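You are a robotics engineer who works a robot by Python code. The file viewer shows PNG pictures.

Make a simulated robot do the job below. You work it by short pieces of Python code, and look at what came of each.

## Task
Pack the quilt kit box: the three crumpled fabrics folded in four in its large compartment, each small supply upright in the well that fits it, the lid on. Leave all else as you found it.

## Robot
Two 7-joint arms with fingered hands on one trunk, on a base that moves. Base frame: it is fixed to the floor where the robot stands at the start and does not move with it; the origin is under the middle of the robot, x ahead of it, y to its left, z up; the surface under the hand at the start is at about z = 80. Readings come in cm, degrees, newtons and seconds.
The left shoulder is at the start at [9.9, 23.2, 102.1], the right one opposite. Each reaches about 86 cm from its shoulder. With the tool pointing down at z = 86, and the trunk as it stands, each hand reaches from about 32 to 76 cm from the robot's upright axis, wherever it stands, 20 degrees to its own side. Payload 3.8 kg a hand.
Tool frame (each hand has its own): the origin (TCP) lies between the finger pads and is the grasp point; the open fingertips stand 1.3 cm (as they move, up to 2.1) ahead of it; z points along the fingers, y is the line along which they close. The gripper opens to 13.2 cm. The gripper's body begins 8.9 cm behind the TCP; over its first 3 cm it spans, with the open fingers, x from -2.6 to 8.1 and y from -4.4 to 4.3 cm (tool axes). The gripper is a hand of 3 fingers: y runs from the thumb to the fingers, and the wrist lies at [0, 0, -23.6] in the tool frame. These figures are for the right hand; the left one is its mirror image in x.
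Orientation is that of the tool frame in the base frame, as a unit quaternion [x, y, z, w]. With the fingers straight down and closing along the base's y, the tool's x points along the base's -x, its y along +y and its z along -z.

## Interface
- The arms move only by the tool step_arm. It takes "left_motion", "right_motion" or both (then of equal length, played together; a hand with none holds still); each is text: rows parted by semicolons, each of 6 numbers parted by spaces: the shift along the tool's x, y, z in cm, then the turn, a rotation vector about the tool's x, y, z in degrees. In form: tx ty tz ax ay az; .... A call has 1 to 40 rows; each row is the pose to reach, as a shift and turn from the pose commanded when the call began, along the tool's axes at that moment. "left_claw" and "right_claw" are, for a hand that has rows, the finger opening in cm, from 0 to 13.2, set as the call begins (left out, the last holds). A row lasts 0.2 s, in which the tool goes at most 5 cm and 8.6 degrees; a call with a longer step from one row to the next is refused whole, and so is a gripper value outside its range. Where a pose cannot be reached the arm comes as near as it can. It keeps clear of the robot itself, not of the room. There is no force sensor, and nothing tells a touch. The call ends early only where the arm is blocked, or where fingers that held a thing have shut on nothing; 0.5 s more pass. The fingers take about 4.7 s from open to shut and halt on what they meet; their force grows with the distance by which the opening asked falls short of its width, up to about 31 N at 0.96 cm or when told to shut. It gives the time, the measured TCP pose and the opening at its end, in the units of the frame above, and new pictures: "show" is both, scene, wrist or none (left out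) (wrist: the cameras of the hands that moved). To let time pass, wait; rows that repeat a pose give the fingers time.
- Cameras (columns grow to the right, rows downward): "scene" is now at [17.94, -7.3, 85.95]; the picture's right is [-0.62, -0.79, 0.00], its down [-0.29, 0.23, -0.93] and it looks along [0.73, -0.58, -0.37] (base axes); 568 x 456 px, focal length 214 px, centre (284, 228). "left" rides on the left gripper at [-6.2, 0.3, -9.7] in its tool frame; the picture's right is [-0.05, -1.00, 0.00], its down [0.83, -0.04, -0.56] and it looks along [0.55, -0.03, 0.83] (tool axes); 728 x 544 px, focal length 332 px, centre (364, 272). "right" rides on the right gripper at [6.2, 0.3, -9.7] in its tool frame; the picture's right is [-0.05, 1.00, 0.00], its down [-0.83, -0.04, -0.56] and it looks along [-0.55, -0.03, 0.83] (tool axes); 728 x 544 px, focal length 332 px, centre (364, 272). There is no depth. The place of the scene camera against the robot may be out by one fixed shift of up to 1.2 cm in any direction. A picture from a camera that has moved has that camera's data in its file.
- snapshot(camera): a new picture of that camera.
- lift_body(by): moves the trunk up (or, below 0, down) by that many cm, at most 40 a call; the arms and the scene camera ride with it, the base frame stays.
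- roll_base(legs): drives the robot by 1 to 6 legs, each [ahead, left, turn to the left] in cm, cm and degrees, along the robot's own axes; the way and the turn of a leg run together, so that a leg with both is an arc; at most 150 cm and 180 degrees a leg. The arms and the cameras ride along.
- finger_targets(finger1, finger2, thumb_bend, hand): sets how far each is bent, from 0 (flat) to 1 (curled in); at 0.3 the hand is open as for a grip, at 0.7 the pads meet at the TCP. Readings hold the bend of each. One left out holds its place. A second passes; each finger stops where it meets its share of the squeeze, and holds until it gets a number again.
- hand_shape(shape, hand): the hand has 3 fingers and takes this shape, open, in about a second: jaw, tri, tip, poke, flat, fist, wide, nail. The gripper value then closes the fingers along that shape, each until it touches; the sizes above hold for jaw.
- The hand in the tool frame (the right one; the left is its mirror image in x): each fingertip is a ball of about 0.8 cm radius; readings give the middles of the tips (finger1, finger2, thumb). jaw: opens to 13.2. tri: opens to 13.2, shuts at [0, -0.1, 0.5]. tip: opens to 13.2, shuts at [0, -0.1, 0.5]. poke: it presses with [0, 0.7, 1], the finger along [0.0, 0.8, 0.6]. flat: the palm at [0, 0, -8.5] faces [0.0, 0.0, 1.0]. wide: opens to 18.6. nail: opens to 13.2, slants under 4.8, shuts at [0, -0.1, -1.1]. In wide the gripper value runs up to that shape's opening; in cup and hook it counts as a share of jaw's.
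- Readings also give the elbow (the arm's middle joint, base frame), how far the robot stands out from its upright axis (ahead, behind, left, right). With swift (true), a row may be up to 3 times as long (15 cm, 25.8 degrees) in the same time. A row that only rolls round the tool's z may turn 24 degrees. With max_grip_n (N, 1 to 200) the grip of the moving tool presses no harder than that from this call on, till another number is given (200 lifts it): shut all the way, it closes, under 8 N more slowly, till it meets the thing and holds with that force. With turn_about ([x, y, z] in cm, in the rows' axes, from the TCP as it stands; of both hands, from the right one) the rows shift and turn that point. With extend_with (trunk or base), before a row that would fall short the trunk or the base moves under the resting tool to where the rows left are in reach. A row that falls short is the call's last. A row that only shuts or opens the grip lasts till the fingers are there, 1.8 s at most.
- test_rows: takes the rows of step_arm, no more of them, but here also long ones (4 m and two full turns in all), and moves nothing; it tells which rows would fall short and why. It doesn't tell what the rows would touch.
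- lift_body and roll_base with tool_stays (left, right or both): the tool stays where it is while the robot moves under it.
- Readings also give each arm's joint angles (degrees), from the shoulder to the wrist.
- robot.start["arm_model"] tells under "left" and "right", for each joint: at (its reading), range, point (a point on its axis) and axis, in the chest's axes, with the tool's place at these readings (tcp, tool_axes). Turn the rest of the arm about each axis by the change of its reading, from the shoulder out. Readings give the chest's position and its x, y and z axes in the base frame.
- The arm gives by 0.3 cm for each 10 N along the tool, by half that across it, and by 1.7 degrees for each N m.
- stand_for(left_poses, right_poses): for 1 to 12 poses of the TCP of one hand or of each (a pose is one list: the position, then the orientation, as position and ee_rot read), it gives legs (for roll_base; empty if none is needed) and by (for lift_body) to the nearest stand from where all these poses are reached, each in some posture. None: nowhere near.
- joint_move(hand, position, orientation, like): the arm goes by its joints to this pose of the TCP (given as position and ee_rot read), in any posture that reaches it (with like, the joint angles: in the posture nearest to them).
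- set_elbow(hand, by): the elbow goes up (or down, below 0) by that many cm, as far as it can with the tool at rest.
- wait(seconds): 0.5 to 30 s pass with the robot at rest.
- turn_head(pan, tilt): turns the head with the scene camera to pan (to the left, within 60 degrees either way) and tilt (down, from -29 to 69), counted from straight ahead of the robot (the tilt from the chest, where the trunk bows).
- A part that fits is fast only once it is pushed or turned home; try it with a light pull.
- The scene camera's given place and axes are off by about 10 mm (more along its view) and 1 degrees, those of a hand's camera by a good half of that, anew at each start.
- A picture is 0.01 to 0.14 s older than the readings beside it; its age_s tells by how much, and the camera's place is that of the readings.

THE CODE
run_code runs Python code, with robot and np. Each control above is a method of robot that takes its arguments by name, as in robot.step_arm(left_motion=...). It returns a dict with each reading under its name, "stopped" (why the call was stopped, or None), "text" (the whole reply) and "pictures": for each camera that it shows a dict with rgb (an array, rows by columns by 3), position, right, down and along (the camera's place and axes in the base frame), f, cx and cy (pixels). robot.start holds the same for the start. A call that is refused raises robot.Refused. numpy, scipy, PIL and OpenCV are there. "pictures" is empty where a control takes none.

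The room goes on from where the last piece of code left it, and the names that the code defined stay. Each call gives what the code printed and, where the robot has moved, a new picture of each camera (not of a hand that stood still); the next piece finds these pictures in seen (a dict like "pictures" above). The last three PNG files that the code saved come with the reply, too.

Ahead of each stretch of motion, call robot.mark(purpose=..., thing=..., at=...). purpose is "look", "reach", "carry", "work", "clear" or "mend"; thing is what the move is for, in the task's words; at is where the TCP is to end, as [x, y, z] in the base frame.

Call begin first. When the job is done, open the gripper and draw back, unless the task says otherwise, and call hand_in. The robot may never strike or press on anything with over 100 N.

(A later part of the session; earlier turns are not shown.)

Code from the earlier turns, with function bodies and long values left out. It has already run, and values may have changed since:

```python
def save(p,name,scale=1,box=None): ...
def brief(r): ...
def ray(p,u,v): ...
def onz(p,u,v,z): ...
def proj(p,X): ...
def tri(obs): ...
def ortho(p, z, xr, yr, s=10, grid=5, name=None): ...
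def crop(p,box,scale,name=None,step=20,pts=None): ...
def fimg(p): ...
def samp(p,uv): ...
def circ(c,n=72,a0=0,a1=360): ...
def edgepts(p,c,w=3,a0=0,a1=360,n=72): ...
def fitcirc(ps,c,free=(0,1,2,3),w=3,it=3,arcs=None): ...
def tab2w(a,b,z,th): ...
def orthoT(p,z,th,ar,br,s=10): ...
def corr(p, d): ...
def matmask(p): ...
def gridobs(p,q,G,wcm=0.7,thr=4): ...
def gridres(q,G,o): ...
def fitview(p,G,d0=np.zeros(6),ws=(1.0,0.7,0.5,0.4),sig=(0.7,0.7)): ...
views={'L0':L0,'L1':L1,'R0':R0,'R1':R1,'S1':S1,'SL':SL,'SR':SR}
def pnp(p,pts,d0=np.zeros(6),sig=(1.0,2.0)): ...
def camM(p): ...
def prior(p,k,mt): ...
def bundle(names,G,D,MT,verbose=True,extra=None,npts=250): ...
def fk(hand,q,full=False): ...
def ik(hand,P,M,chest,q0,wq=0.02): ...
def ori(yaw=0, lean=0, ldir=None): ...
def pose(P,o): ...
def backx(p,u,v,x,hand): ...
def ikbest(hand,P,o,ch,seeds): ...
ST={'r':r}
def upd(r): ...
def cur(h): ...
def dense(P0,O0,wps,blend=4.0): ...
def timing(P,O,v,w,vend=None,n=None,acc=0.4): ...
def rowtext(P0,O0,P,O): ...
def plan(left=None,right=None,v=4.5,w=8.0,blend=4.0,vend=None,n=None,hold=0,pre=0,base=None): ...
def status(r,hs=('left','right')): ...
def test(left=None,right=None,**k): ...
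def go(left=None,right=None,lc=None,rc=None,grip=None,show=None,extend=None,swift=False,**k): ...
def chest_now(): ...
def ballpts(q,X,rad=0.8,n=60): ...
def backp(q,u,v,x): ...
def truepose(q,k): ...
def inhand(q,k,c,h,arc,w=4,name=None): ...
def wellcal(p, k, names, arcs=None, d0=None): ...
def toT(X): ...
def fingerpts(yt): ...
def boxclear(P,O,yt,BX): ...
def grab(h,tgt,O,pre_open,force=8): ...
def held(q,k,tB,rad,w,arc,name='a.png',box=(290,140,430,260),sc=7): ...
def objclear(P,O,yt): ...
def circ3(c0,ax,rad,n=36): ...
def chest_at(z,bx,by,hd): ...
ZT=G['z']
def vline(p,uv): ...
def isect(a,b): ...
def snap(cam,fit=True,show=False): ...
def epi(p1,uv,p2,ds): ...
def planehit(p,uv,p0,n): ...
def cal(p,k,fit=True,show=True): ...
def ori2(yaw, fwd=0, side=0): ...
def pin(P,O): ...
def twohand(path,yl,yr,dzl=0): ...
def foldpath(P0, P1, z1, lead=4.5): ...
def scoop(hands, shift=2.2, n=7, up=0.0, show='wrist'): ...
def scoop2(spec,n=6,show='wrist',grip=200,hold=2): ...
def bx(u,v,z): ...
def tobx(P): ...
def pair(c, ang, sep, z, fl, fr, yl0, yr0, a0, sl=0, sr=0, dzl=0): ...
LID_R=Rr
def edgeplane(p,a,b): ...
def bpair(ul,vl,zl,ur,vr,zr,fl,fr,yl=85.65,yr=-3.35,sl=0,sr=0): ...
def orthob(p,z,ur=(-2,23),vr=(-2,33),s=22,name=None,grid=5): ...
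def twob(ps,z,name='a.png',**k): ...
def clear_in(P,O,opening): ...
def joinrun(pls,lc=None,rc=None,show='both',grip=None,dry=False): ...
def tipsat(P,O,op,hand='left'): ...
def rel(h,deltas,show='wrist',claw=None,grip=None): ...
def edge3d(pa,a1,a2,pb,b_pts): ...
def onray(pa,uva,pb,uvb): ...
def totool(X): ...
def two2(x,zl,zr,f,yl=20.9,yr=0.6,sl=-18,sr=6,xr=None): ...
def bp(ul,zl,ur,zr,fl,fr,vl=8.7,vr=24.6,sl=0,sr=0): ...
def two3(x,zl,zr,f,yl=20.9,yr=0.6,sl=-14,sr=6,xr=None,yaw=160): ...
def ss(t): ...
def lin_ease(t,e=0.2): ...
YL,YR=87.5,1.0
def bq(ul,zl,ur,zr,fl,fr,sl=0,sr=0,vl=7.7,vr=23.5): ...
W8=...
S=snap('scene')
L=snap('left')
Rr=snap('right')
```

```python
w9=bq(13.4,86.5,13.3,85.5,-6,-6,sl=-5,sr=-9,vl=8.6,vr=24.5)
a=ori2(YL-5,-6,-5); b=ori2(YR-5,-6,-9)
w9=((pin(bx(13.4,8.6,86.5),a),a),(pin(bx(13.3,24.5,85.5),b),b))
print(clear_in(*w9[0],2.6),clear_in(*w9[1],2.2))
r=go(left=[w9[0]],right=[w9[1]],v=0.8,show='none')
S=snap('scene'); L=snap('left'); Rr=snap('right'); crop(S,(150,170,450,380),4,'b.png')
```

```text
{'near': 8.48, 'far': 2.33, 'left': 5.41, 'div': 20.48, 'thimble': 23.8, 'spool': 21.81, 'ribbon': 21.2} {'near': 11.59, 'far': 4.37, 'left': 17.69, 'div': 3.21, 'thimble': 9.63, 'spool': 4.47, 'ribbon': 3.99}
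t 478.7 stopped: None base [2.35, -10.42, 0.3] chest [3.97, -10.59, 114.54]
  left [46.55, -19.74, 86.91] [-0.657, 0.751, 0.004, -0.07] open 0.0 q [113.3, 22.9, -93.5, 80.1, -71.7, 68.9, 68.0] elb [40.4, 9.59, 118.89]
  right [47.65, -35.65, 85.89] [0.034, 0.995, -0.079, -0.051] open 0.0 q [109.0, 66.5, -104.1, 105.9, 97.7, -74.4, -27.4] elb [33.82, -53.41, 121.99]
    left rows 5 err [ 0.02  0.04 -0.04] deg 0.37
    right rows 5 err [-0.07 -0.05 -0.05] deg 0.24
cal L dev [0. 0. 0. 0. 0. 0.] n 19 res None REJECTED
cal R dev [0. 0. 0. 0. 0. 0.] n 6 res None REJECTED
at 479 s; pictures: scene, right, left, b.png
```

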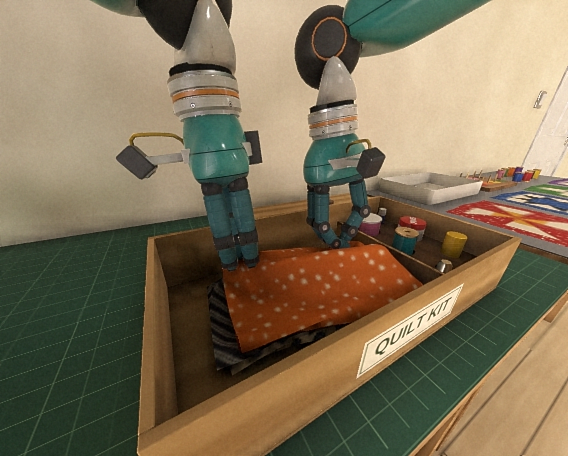

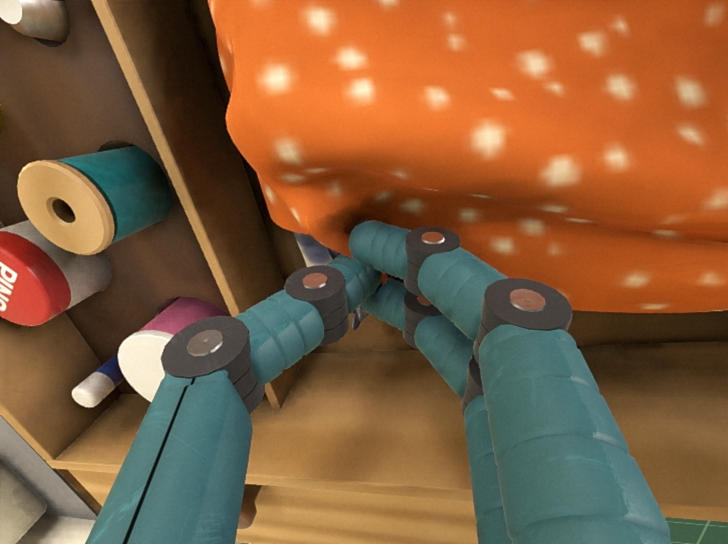

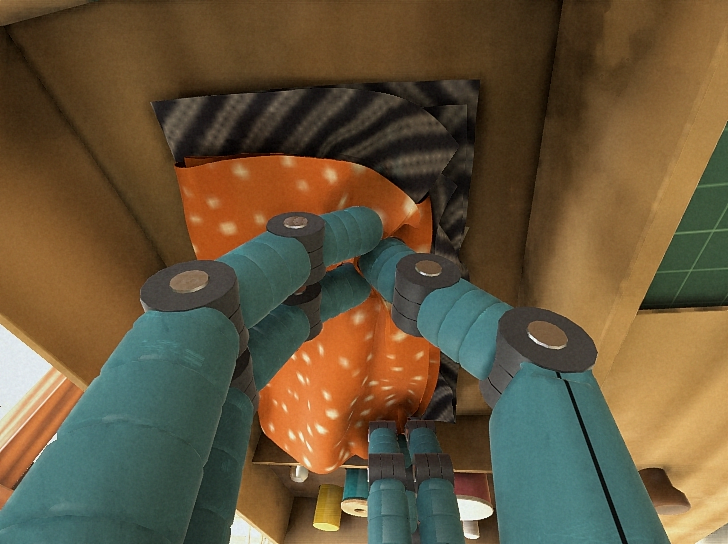

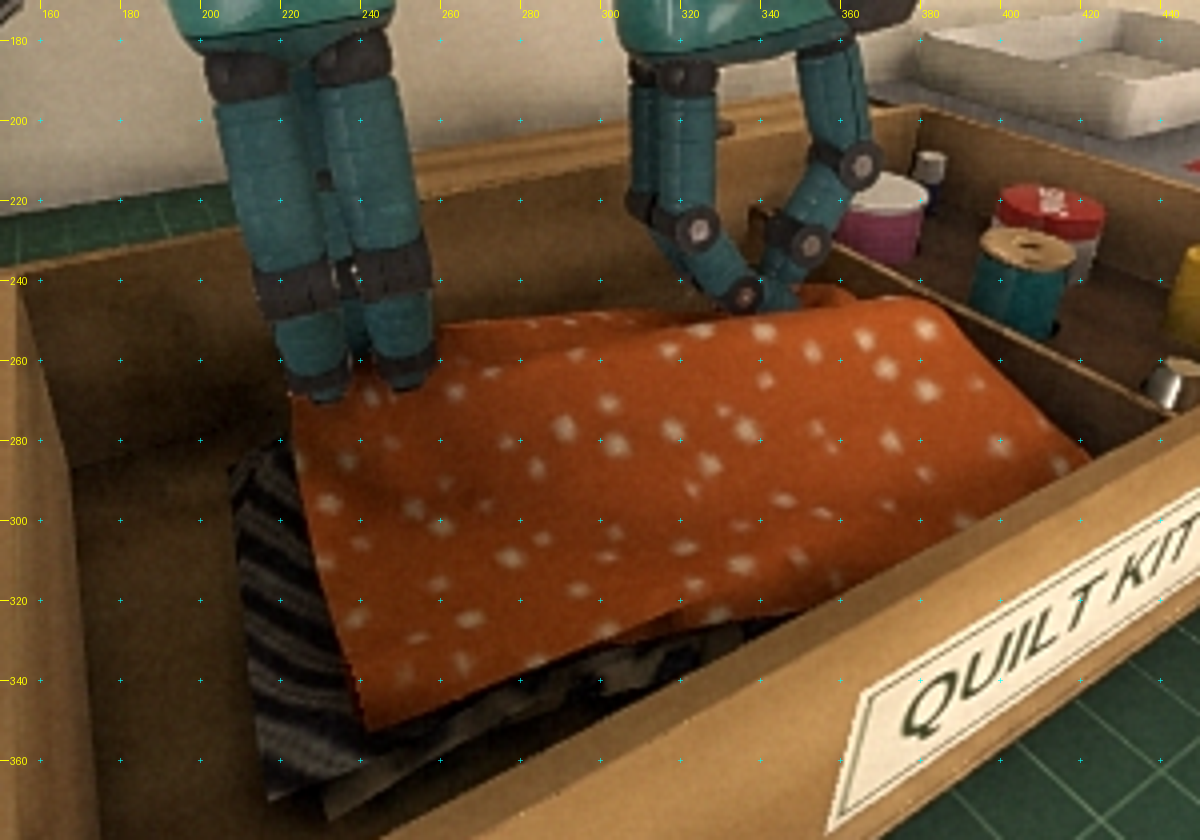

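```python
def wp(u,v,z,O): return (pin(bx(u,v,z),O),O)
a1=ori2(YL-5,-3,-5); a2=ori2(YL-3,2,-4); a3=ori2(YL,8,-8); b1=ori2(YR-5,-4,-9); b2=ori2(YR-4,0,-7); b3=ori2(YR,8,0)
wl=[wp(14.1,8.6,86.6,a1),wp(14.9,8.6,87.4,a1),wp(15.3,8.5,90.5,a2),wp(13,6,100,a3)]
wr=[wp(13.7,24.4,85.6,b1),wp(14.0,24.3,86.6,b1),wp(14.2,24.3,90,b2),wp(14.2,24.5,100,b3)]
for a_,b_ in zip(wl,wr): print(clear_in(*a_,2.6),clear_in(*b_,2.2))
p1=plan(left=wl[:2],right=wr[:2],v=0.45,pre=3)
p2=plan(left=wl[2:],right=wr[2:],v=2.2,base={'left':wl[1],'right':wr[1]})
robot.mark(purpose='clear',thing='orange fabric',at=wr[-1][0].round(1).tolist())
r=joinrun([p1,p2],lc=2.6,rc=2.2,show='none')
S=snap('scene'); L=snap('left'); Rr=snap('right'); twob([L,Rr],85.3); crop(S,(150,170,450,380),4,'b.png')
```

```text
{'near': 8.82, 'far': 2.07, 'left': 5.38, 'div': 20.47, 'thimble': 23.96, 'spool': 21.87, 'ribbon': 21.25} {'near': 11.99, 'far': 4.18, 'left': 17.58, 'div': 3.35, 'thimble': 9.94, 'spool': 4.75, 'ribbon': 3.95}
{'near': 9.86, 'far': 1.76, 'left': 5.57, 'div': 20.56, 'thimble': 24.26, 'spool': 21.97, 'ribbon': 21.34} {'near': 12.29, 'far': 4.11, 'left': 17.59, 'div': 3.99, 'thimble': 10.44, 'spool': 5.27, 'ribbon': 4.21}
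{'near': 11.04, 'far': 3.56, 'left': 6.41, 'div': 21.14, 'thimble': 24.68, 'spool': 22.28, 'ribbon': 21.86} {'near': 12.53, 'far': 4.93, 'left': 18.5, 'div': 6.15, 'thimble': 11.44, 'spool': 6.81, 'ribbon': 5.75}
{'near': 14.88, 'far': 12.59, 'left': 11.24, 'div': 27.16, 'thimble': 28.86, 'spool': 27.18, 'ribbon': 27.38} {'near': 16.61, 'far': 12.27, 'left': 23.88, 'div': 14.95, 'thimble': 16.85, 'spool': 13.79, 'ribbon': 13.16}
t 483.2 stopped: None base [2.35, -10.42, 0.3] chest [3.98, -10.58, 114.52]
  left [45.82, -17.17, 100.55] [-0.689, 0.718, -0.096, 0.003] open 2.73 q [129.1, 37.1, -90.9, 100.7, -74.4, 68.1, 85.7] elb [37.68, 14.9, 129.7]
  right [48.48, -35.56, 100.55] [-0.009, 0.997, 0.001, 0.071] open 2.3 q [122.2, 83.4, -96.1, 117.2, 101.9, -76.3, -33.7] elb [26.29, -58.5, 127.7]
    left rows 17 err [0.01 0.02 0.11]
    right rows 17 err [-0.03  0.04  0.1 ]
at 483 s; pictures: scene, right, left, a.png, b.png
```

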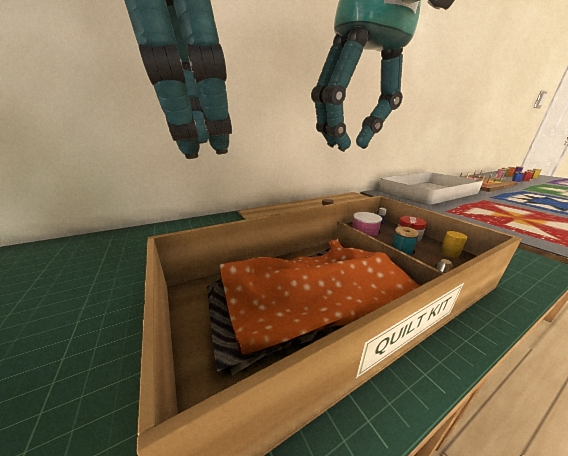

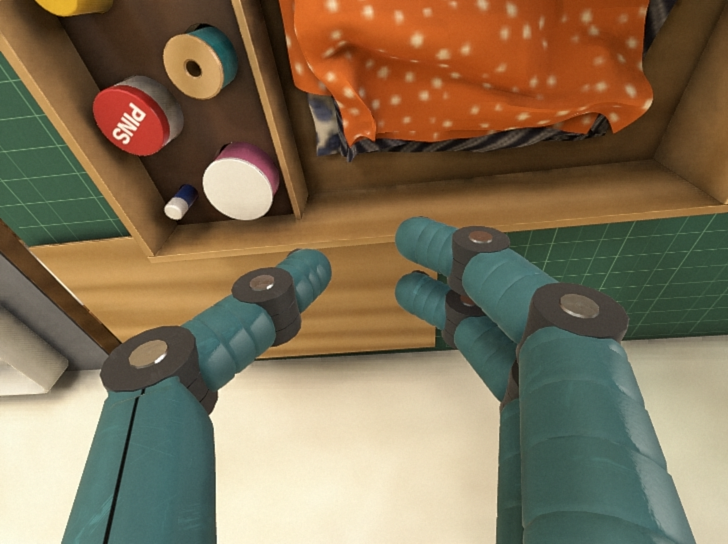

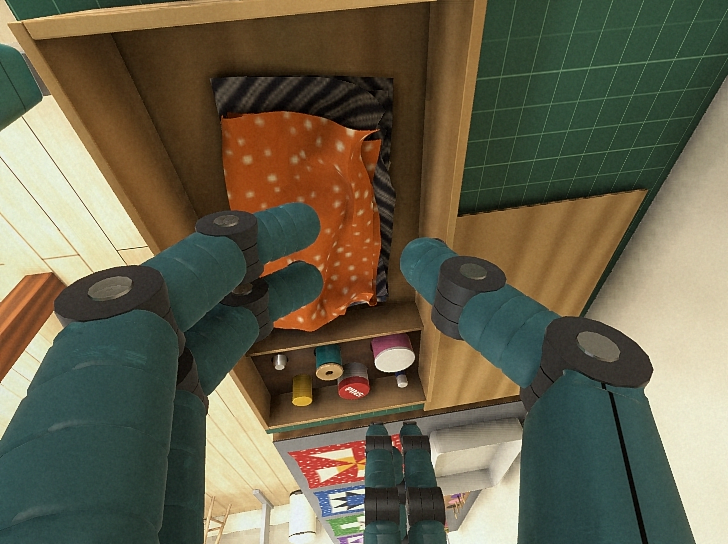

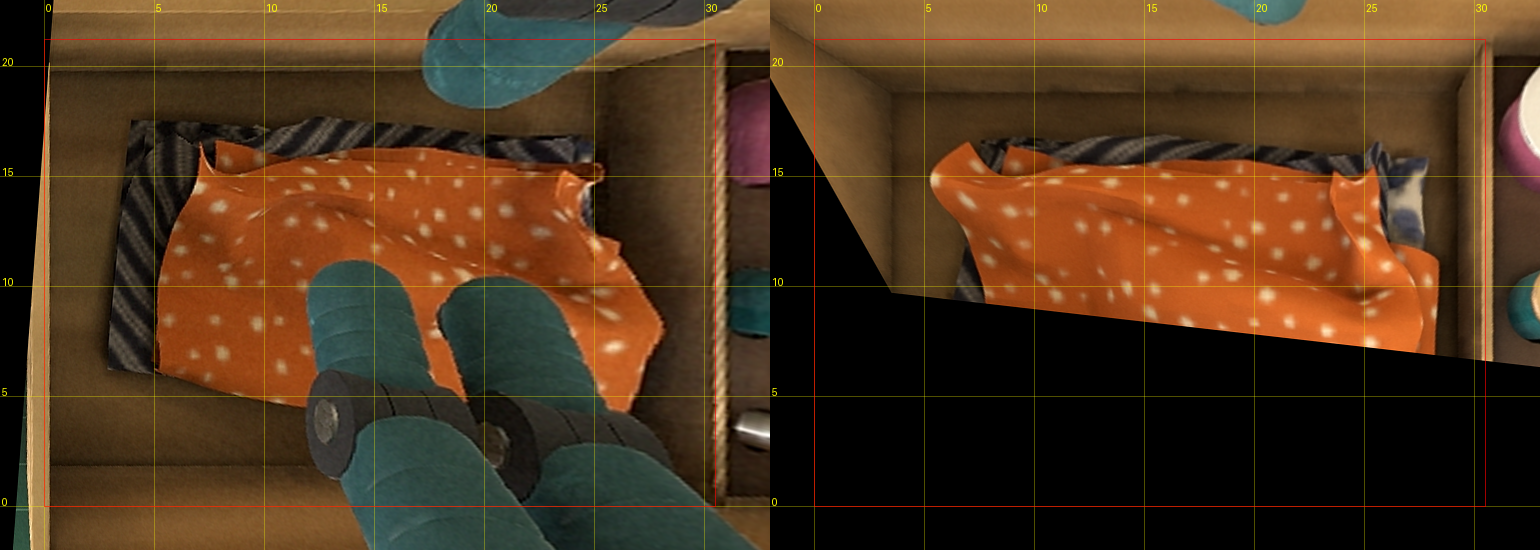

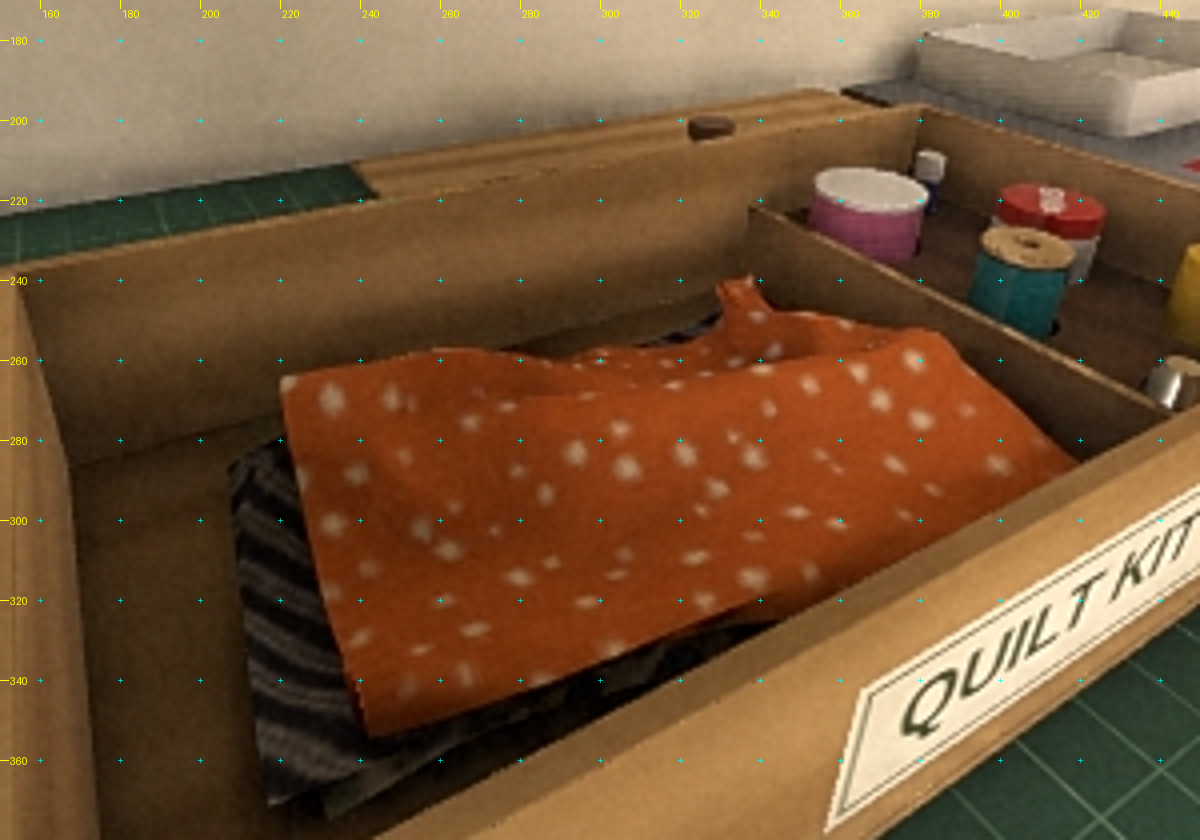

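```python
for nm,ob in [('hump dot',[(S,378,260),(Rr,336,36)]),('left corner',[(S,221,265),(Rr,653,95)]),('right tip',[(S,330,241),(Rr,376,139)])]:
    X,res=tri(ob); print(nm,tobx(X).round(1),np.round(res,1).tolist())
crop(L,(420,160,680,430),4,'a.png')
ortho(L,ZT+1.0,(52,90),(-78,-20),s=18,name='b.png')
ortho(LID_R,ZT+1.0,(52,90),(-78,-20),s=18,name='c.png')
print(views.keys() if isinstance(views,dict) else len(views), LID_R['position'])
```

```text
hump dot [ 8.4 25.6 85.4] [[-4.4, -1.3], [-6.5, -9.5]]
left corner [13.9  6.5 87. ] [[1.2, 0.9], [2.3, 1.9]]
right tip [15.  23.5 85.5] [[0.0, 0.0], [0.0, 0.0]]
dict_keys(['L0', 'L1', 'R0', 'R1', 'S1', 'SL', 'SR', 'L2', 'R2', 'L3', 'L4', 'L5', 'L6', 'L7', 'L8', 'L9', 'L10', 'L11', 'L12', 'L13', 'L14', 'L15', 'L16', 'L17', 'L18', 'L19', 'L20', 'L21', 'L22', 'L23', 'L24', 'L25', 'L26', 'L27', 'L28', 'L29', 'L30', 'L31', 'Ls1', 'Lo1', 'Lo2']) [ 41.81 -34.46 119.09]
at 483 s; pictures: a.png, b.png, c.png
```

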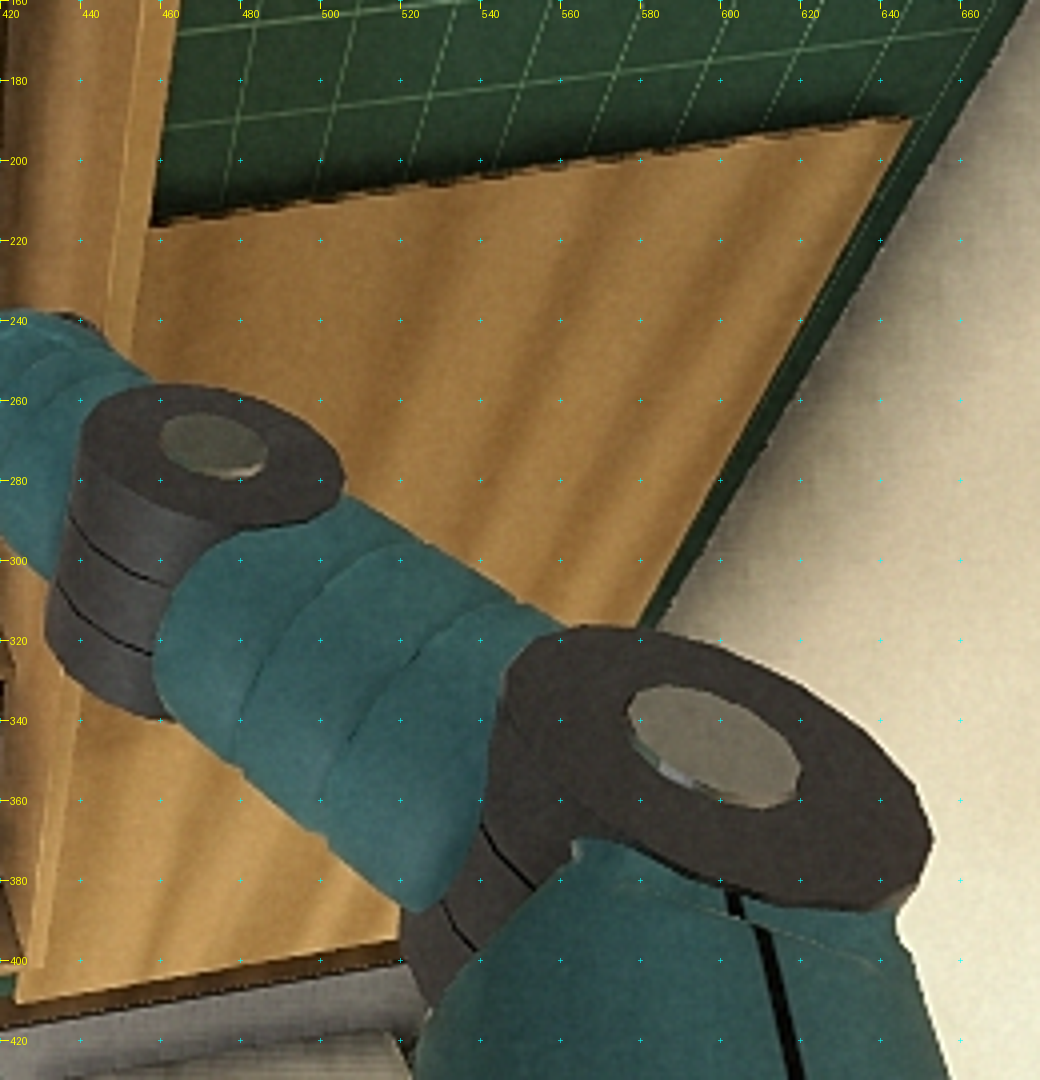

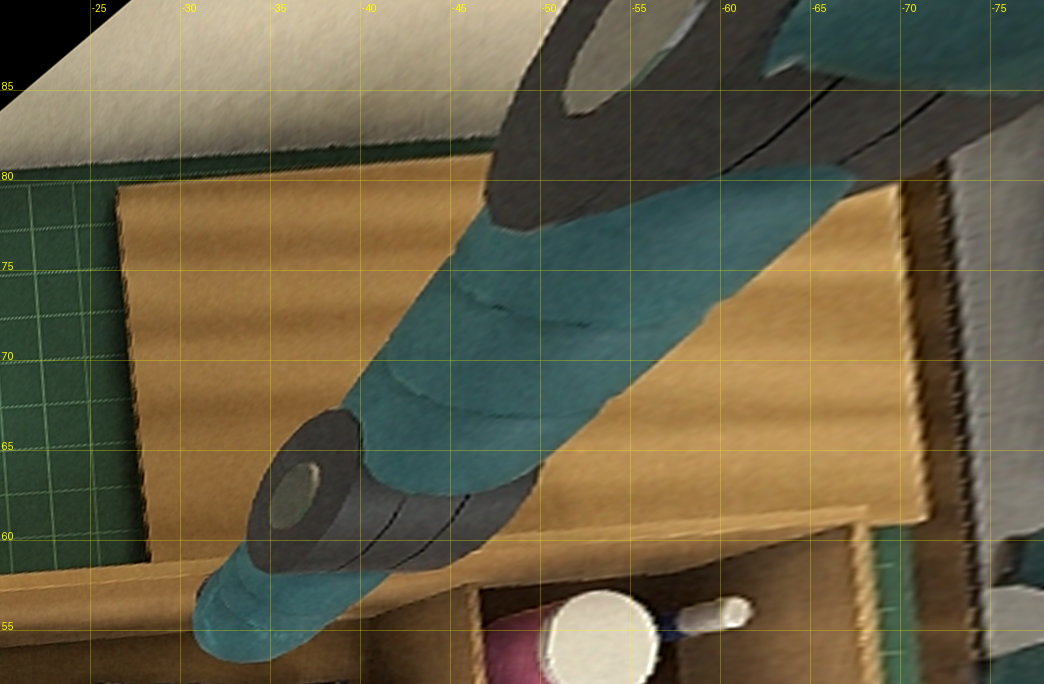

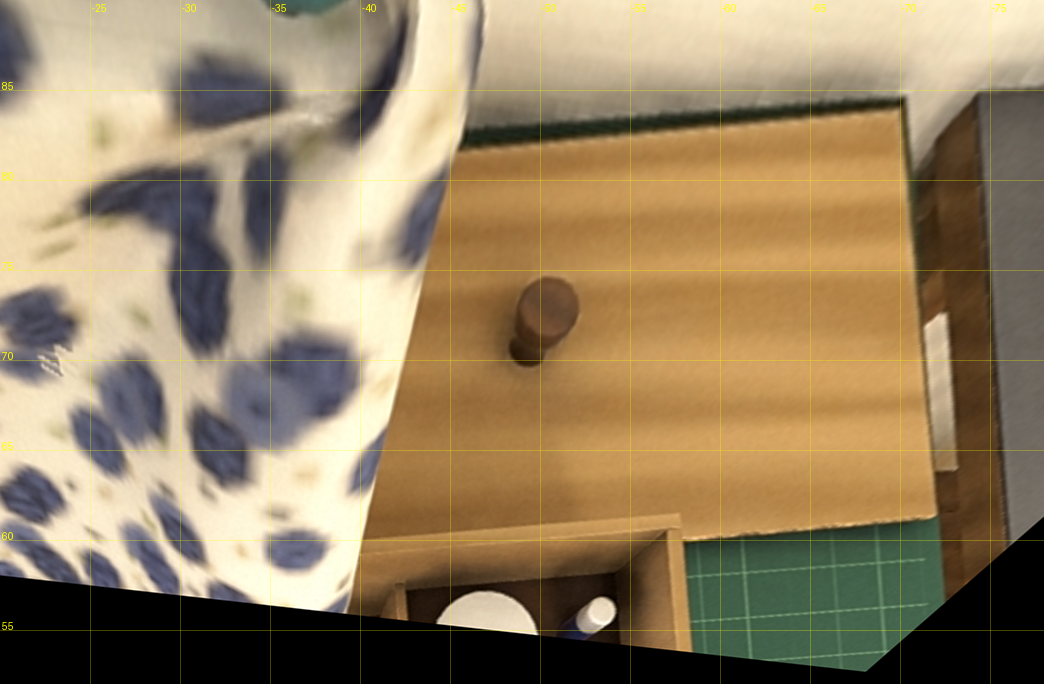

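```python
print({k:v for k,v in ST['r'].items() if k not in ('pictures','text') and 'left_' not in k and 'right_' not in k})
for yaw in (4.7,-85.3):
    O=ori(yaw); q=O.as_quat().tolist()
    r_=robot.stand_for(right_poses=[[70.5,-49.3,83]+q,[70.5,-49.3,94]+q,[44.6,-32.4,91]+q]); print(yaw,r_['text'])
crop(LID_R,(0,0,330,260),4,'a.png'); crop(S,(225,180,385,235),8,'b.png',step=10)
```

```text
{'stopped': None, 'clock': 483.2, "left joints allow a turn about the tool's z of": [260.0, -140.0], "right joints allow a turn about the tool's z of": [210.0, -140.0], 'trunk travel left (down, up)': [-44.0, 4.1], 'robot x, y, heading': [2.35, -10.42, 0.3], 'stands out': [49.0, 28.0, 32.0, 56.0], 'chest position': [3.98, -10.58, 114.52], 'chest axes': [[0.9557, 0.0054, -0.2943], [-0.0057, 1.0, -0.0001], [0.2943, 0.0017, 0.9557]], 'head pan, tilt': [-24.9, 25.0]}
4.7 legs: [[15.0, 0.0, 0.0]]
by: 0.0
-85.3 legs: [[15.0, 0.0, 0.0]]
by: 0.0
at 483 s; pictures: scene, a.png, b.png
```

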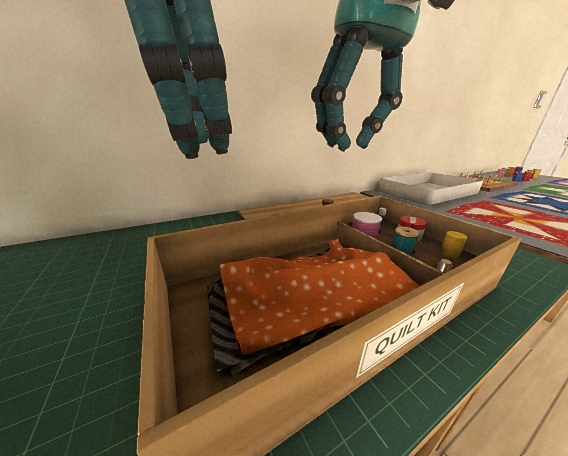

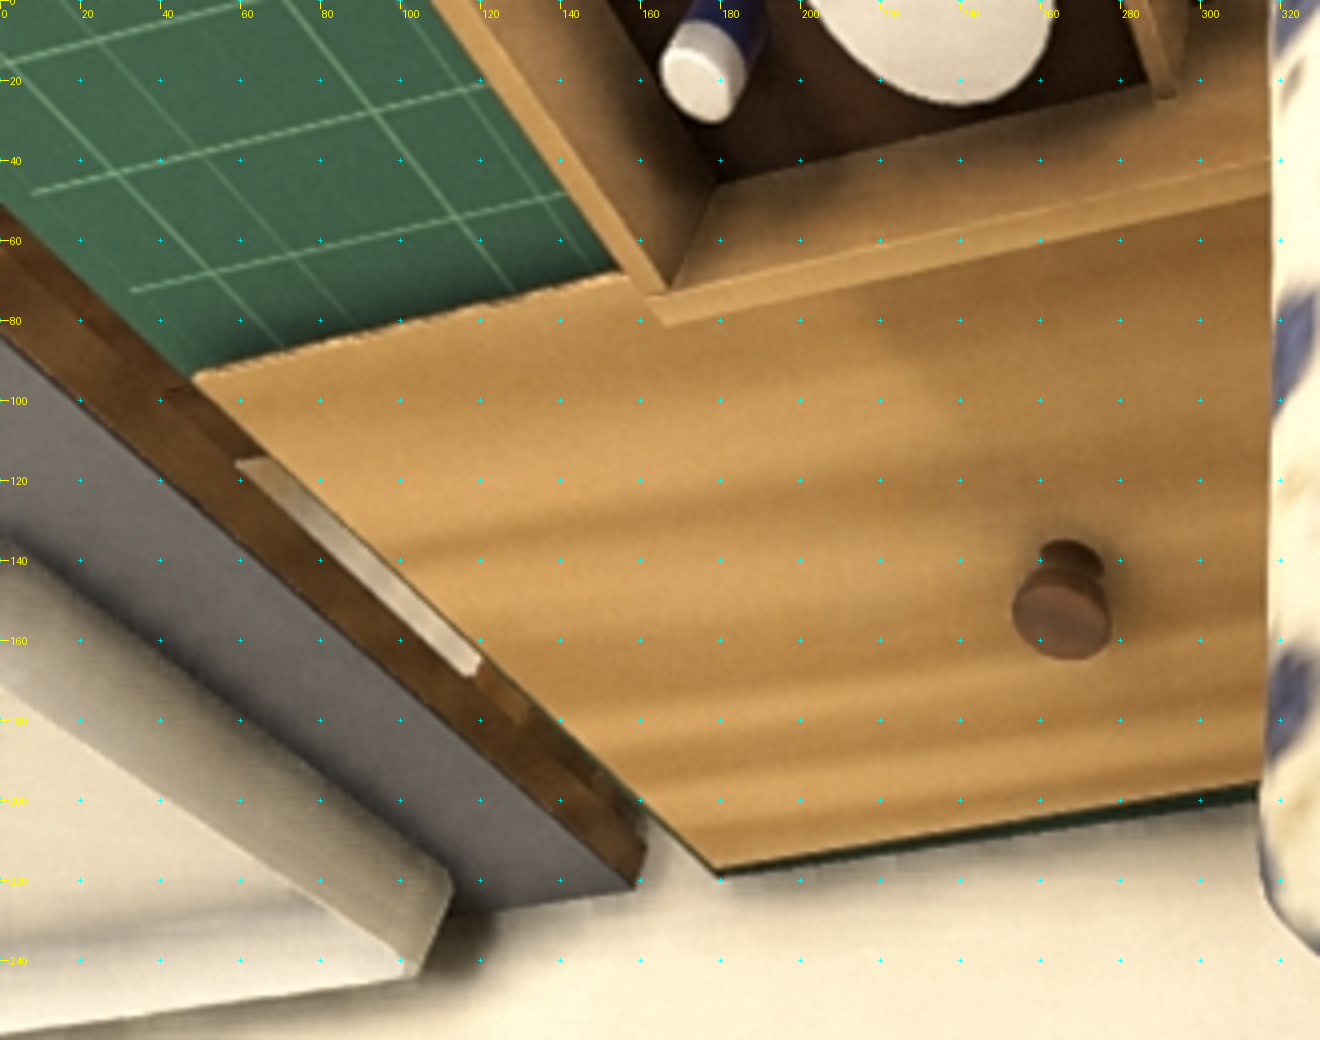

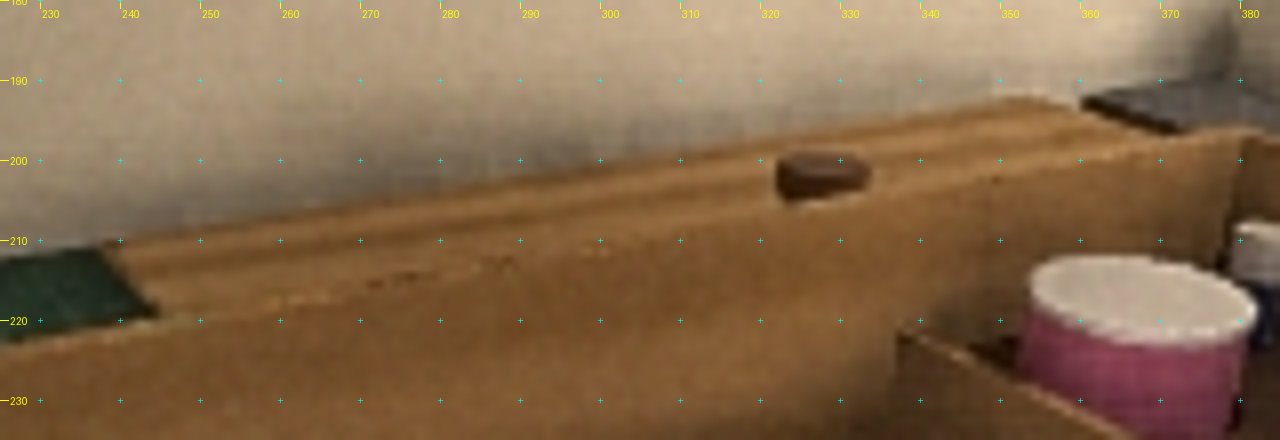

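```python
L_pre=L; S_pre=S; R_pre=Rr
robot.mark(purpose='reach',thing='lid',at=[50.8,-48.6,100.5])
r=upd(robot.roll_base(legs=[[2.3,-13,0]],tool_stays='left')); status(r); print(r['text'][:300])
S=snap('scene'); L=snap('left'); Rr=snap('right')
```

```text
t 486.5 stopped: None base [4.89, -23.42, 0.5] chest [6.42, -23.36, 114.47]
  left [45.78, -16.9, 100.46] [-0.689, 0.718, -0.097, 0.002] open 2.73 q [127.2, 60.7, -92.6, 121.6, -76.4, 67.1, 82.5] elb [36.01, 14.79, 130.0]
  right [50.92, -48.28, 100.53] [-0.009, 0.997, 0.0, 0.071] open 2.3 q [122.3, 83.5, -96.0, 117.2, 101.9, -76.4, -33.6] elb [28.8, -71.3, 127.71]
clock: 486.5
left_position: [45.78, -16.9, 100.46]
left_ee_rot: [-0.689, 0.718, -0.097, 0.002]
left_opening: 2.73
left_shape: jaw
left_bend: [0.62, 0.62, 0.61]
left_fingertips: [[-1.22, 2.15, 0.47], [1.23, 2.12, 0.5], [0.03, -2.21, 0.33]]
left_joint angles: [127.2, 60.7, -92.6, 121.6, -76.4, 67.1, 8
at 487 s; pictures: scene, right
```

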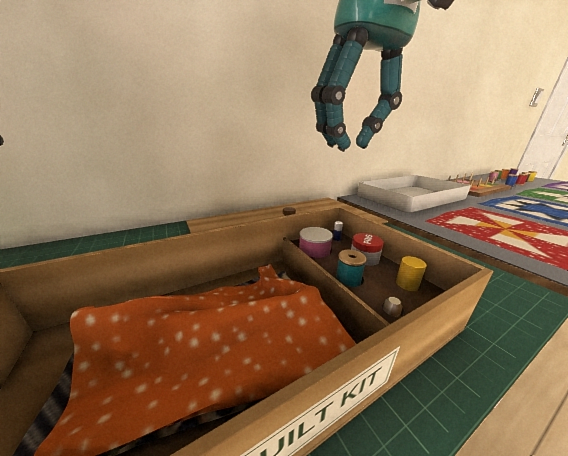

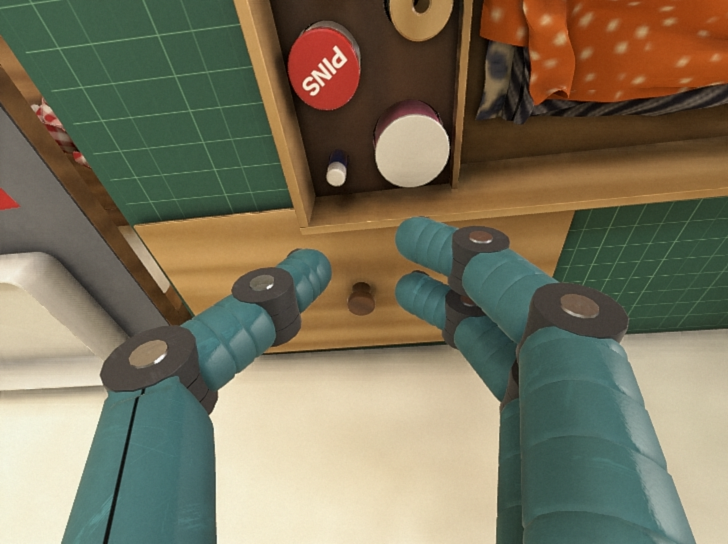

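```python
R_a=Rr; S_a=S; L_a=L
crop(Rr,(335,270,390,330),14,'a.png',step=10); crop(LID_R,(240,125,295,175),14,'b.png',step=10); crop(S,(270,195,310,225),20,'c.png',step=10)
```

```text
at 487 s; pictures: a.png, b.png, c.png
```

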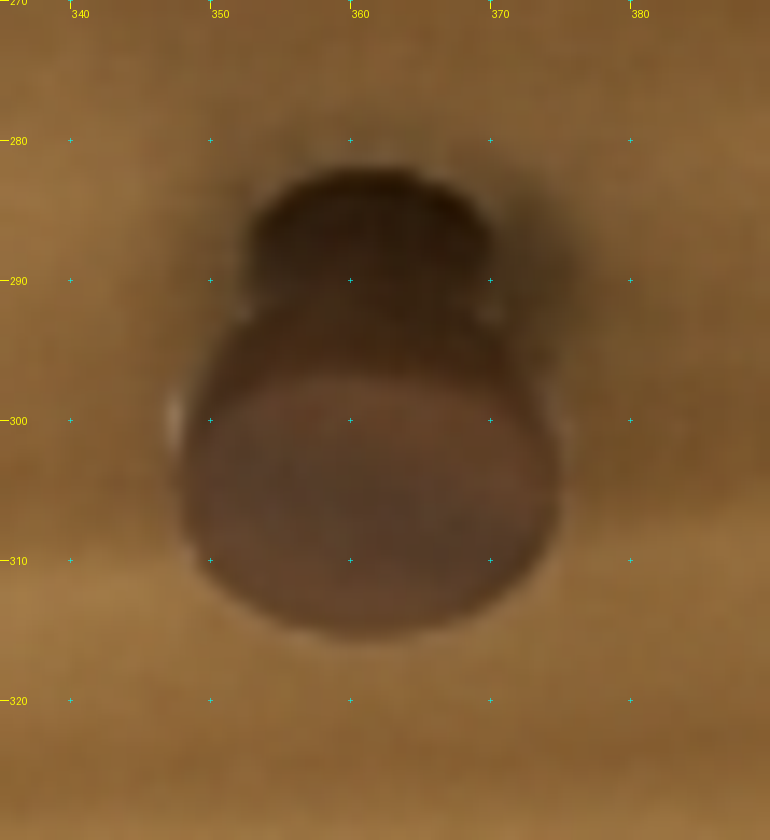

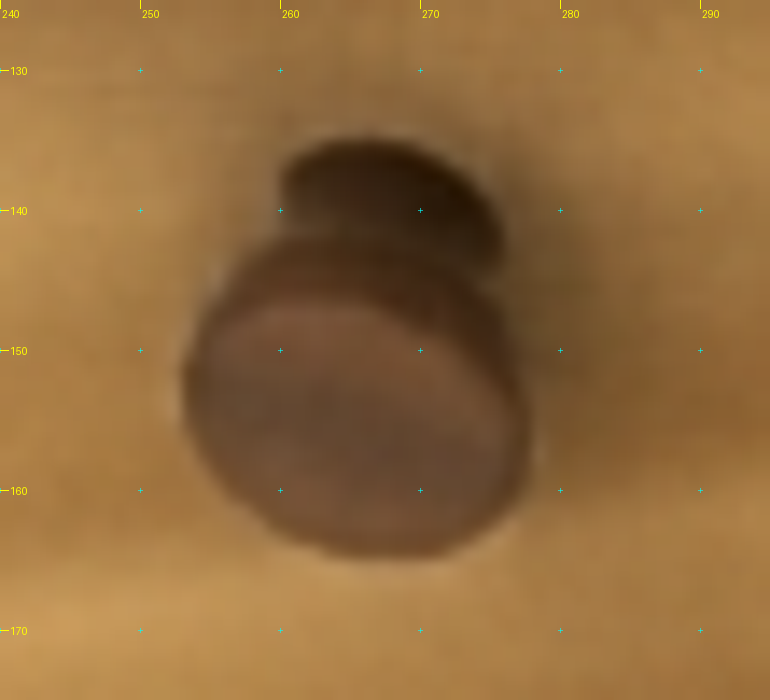

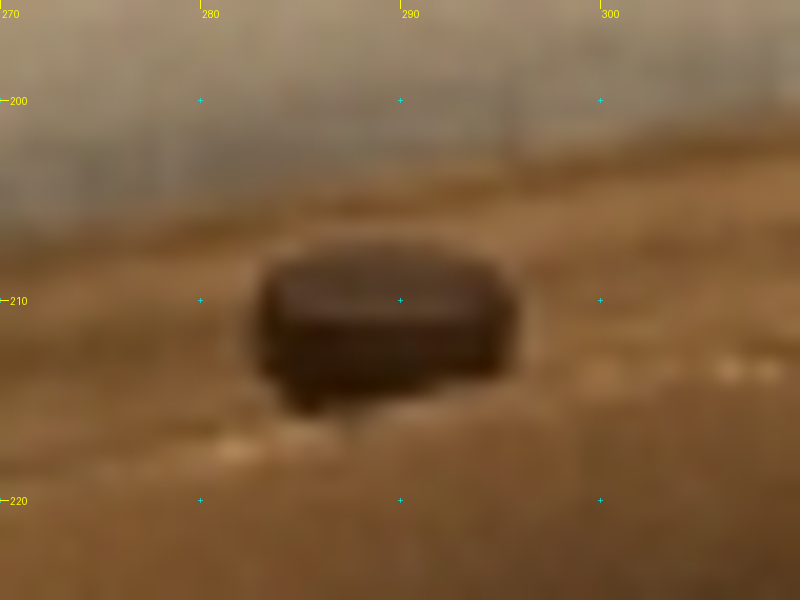

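```python
top,res=tri([(R_a,361.3,306.2),(LID_R,265.6,155.8),(S_a,289.3,209),(S_pre,327.8,201)]); print('cap top',top,np.round(res,1).tolist())
bs,res=tri([(R_a,361.3,288),(LID_R,268,140.8)]); print('stem base',bs,np.round(res,1).tolist())
d=np.linalg.norm(top-R_a['position']); print('cap dia',27.5/332*((top-R_a['position'])@R_a['along']),'stem',17.3/332*((bs-R_a['position'])@R_a['along']))
for nm,ob in [('near R',[(R_a,131,226),(LID_R,48,93.5),(L_pre,424,410.5)]),('far L',[(L_pre,647.5,190),(S_pre,238.5,210.5),(S_a,186,221)]),('far R',[(LID_R,179.5,217),(S_pre,353,191.5)])]:
    X,res=tri(ob); print(nm,X,np.round(res,1).tolist())
for z in (81.0,81.5,82):
    print(z,onz(R_a,361.3,288,z),onz(LID_R,268,140.8,z))
print(truepose(R_a,'R')[0]-cur('right')[0])
ortho(R_a,81.5,(52,90),(-78,-20),s=18,name='a.png')
```

```text
cap top [ 70.52 -49.07  84.25] [[-0.9, 0.8], [1.2, -0.8], [0.1, 0.2], [0.1, -0.3]]
stem base [ 70.16 -49.03  81.79] [[-0.4, 1.0], [0.2, -1.0]]
cap dia 3.0447421710314018 stem 1.9983711471936516
near R [ 61.32 -72.03  81.11] [[-0.8, 0.5], [0.4, -0.9], [0.2, 0.1]]
far L [ 79.39 -26.59  81.45] [[-1.5, 0.5], [-1.0, 0.2], [0.7, -0.5]]
far R [ 84.05 -69.85  81.4 ] [[0.4, 0.2], [0.2, 0.0]]
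81.0 [ 70.78 -49.02  81.  ] [ 70.91 -49.43  81.  ]
81.5 [ 70.29 -48.99  81.5 ] [ 70.52 -49.23  81.5 ]
82 [ 69.79 -48.97  82.  ] [ 70.14 -49.03  82.  ]
[-0.11  0.4   0.2 ]
at 487 s; pictures: a.png
```

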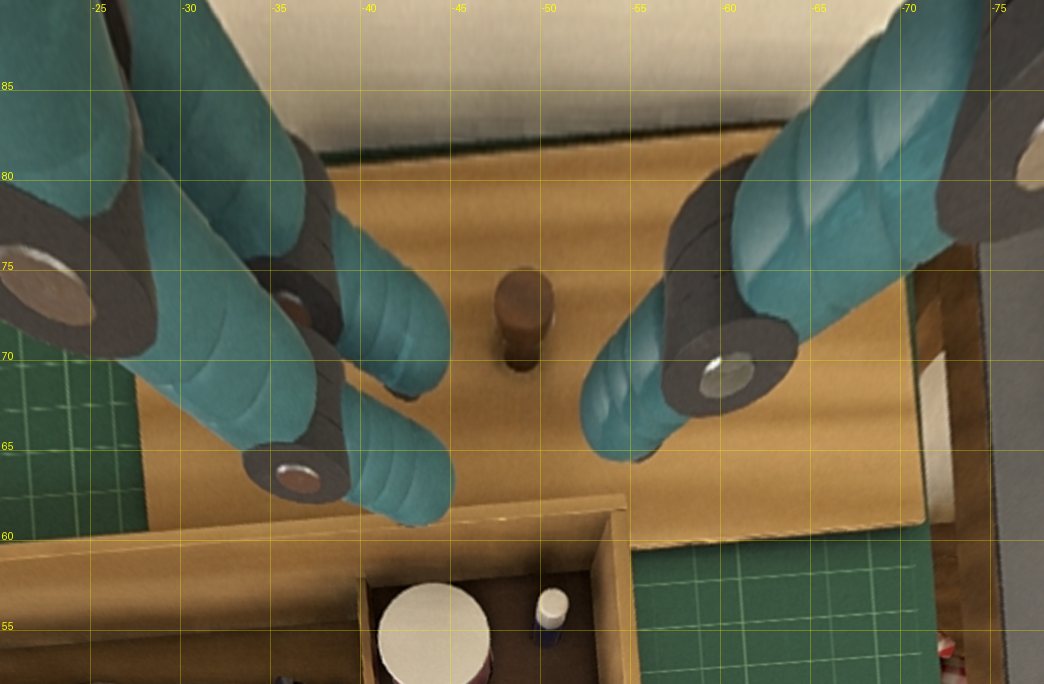

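```python
OK_=ori(4.7); KN=np.array([70.5,-49.07])
pre=np.array([KN[0]+0.1,KN[1]-0.4-0.23,88.0])
wr=[(np.array([63,-49.3,99.]),ori2(3,4,0)),(pre+[0,0,4.5],OK_),(pre,OK_)]
wl=[(np.array([43,-1,99.]),ori2(94.65,0,-36))]
test(left=wl,right=wr,v=3.5,vend=1.2)
q=np.array(ST['r']['right_joint angles'])
for P_,O_ in wr+[(pre-[0,0,5.3],OK_),(np.array([44.6,-32.6,90.5]),OK_)]:
    q,e,p_=ik('right',P_,O_.as_matrix(),chest_now(),q); print(P_.round(1),q.round(0),round(e,2),'elb',p_[3].round(0))
```

```text
9 rows: every row is in reach
left fingertips at the last pose, as now bent (base frame): [[40.7, -0.5, 98.0], [41.0, -2.5, 99.4], [45.3, -1.1, 98.6]]
right fingertips at the last pose, as now bent (base frame): [[69.2, -48.0, 87.5], [71.6, -47.8, 87.5], [70.7, -51.8, 87.6]]
[ 63.  -49.3  99. ] [116.  66. -95.  82. 107. -80. -55.] 0.0 elb [ 36. -65. 125.]
[ 70.6 -49.7  92.5] [108.  47. -94.  45. 109. -82. -75.] 0.0 elb [ 42. -57. 119.]
[ 70.6 -49.7  88. ] [104.  45. -95.  44. 108. -78. -76.] 0.0 elb [ 42. -57. 117.]
[ 70.6 -49.7  82.7] [ 99.  42. -95.  40. 108. -74. -77.] 0.0 elb [ 42. -56. 114.]
[ 44.6 -32.6  90.5] [113.  56. -93. 119.  96. -72.  -9.] 0.0 elb [ 39. -61. 123.]
at 487 s; pictures: scene
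```

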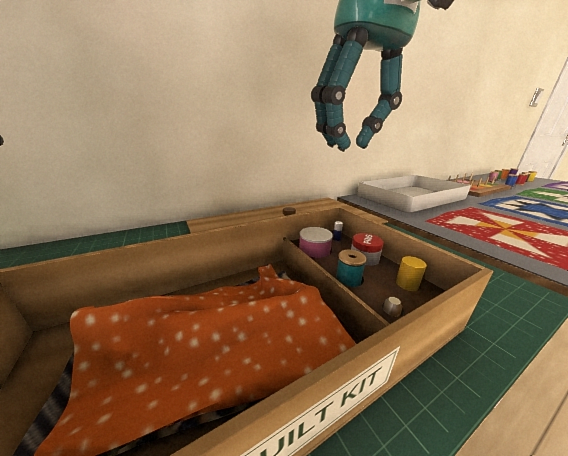

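```python
robot.mark(purpose='reach',thing='lid',at=pre.round(1).tolist())
r=go(left=wl,right=wr,v=3.2,vend=1.2,rc=4.6,show='none')
S=snap('scene'); L=snap('left',show=True); Rr=snap('right',show=True)
```

```text
t 488.9 stopped: None base [4.89, -23.43, 0.5] chest [6.43, -23.4, 114.47]
  left [43.03, -1.03, 99.07] [0.699, -0.646, 0.209, 0.226] open 2.73 q [103.8, 101.7, -89.2, 123.3, -47.4, 55.9, 33.4] elb [19.39, 30.21, 124.2]
  right [70.63, -49.83, 87.94] [-0.038, 0.999, 0.001, 0.0] open 4.6 q [104.0, 45.0, -96.1, 43.7, 109.6, -77.9, -75.9] elb [41.99, -56.5, 116.9]
    left rows 9 err [ 0.03 -0.03  0.07] deg 0.21
    right rows 9 err [ 0.03 -0.13 -0.06] deg 0.36
cal L dev [-0.23  0.15  0.32  0.11  0.28  0.36] n 704 res 0.17 
cal R dev [0. 0. 0. 0. 0. 0.] n 2 res None REJECTED
at 489 s; pictures: scene, right, left
```

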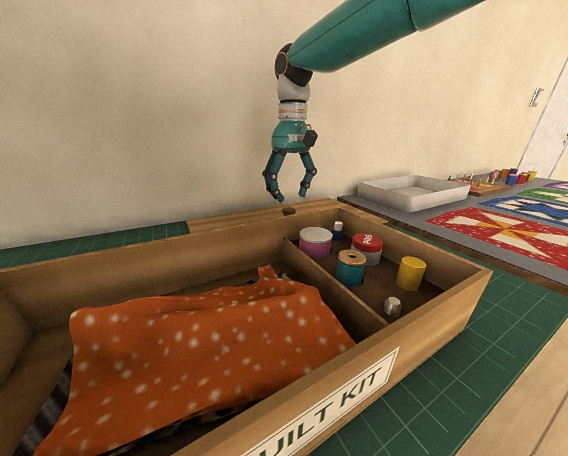

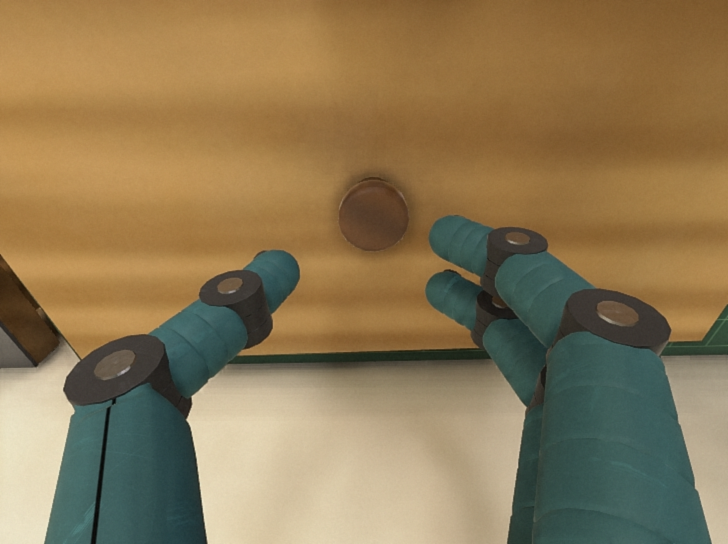

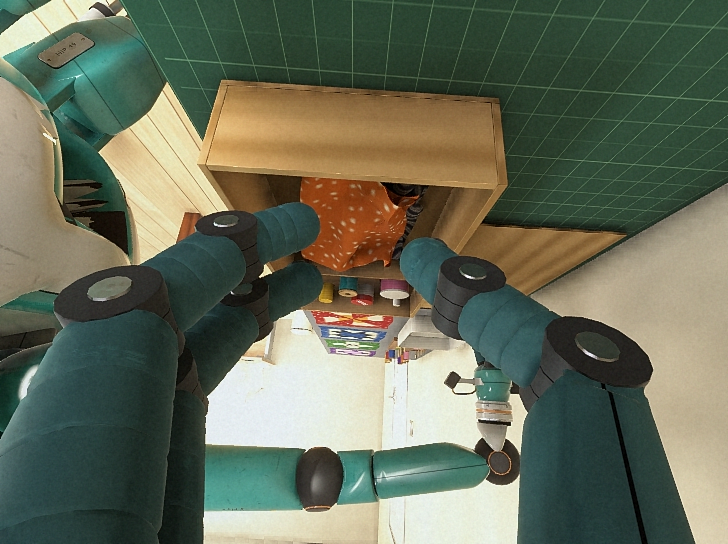

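```python
R_b=Rr; L_b=L; S_b=S
Pt_,Ot_=truepose(Rr,'R'); print('true-told',Pt_-cur('right')[0])
c,res=fitcirc([Rr],[*onz(Rr,373.5,215.5,84.25),1.5],free=(0,1,3)); print(c,res,'tool',totool(c[:3]))
c2,res=fitcirc([Rr,R_a,LID_R],[70.5,-49.1,84.25,1.5]); print(c2,res,totool(c2[:3]))
crop(Rr,(325,165,425,265),8,'a.png',step=10)
print(ST['r']['right_fingertips'])
a_,b_=onz(Rr,240,355.5,81.45),onz(Rr,465,348.5,81.45); print(a_,b_,np.degrees(np.arctan2(a_[0]-b_[0],b_[1]-a_[1])))
```

```text
true-told [0.02 0.21 0.24]
[ 70.4  -49.28  84.25   1.53] 0.32751537439444467 tool [0.24 0.35 3.93]
[ 70.48 -49.19  84.27   1.57] 0.5732679399912414 [0.15 0.44 3.91]
[[1.19, 3.15, 0.47], [-1.23, 3.08, 0.47], [-0.01, -3.21, 0.38]]
[ 82.41 -58.06  81.45] [ 80.98 -42.48  81.45] 5.231804270333169
at 489 s; pictures: a.png
```

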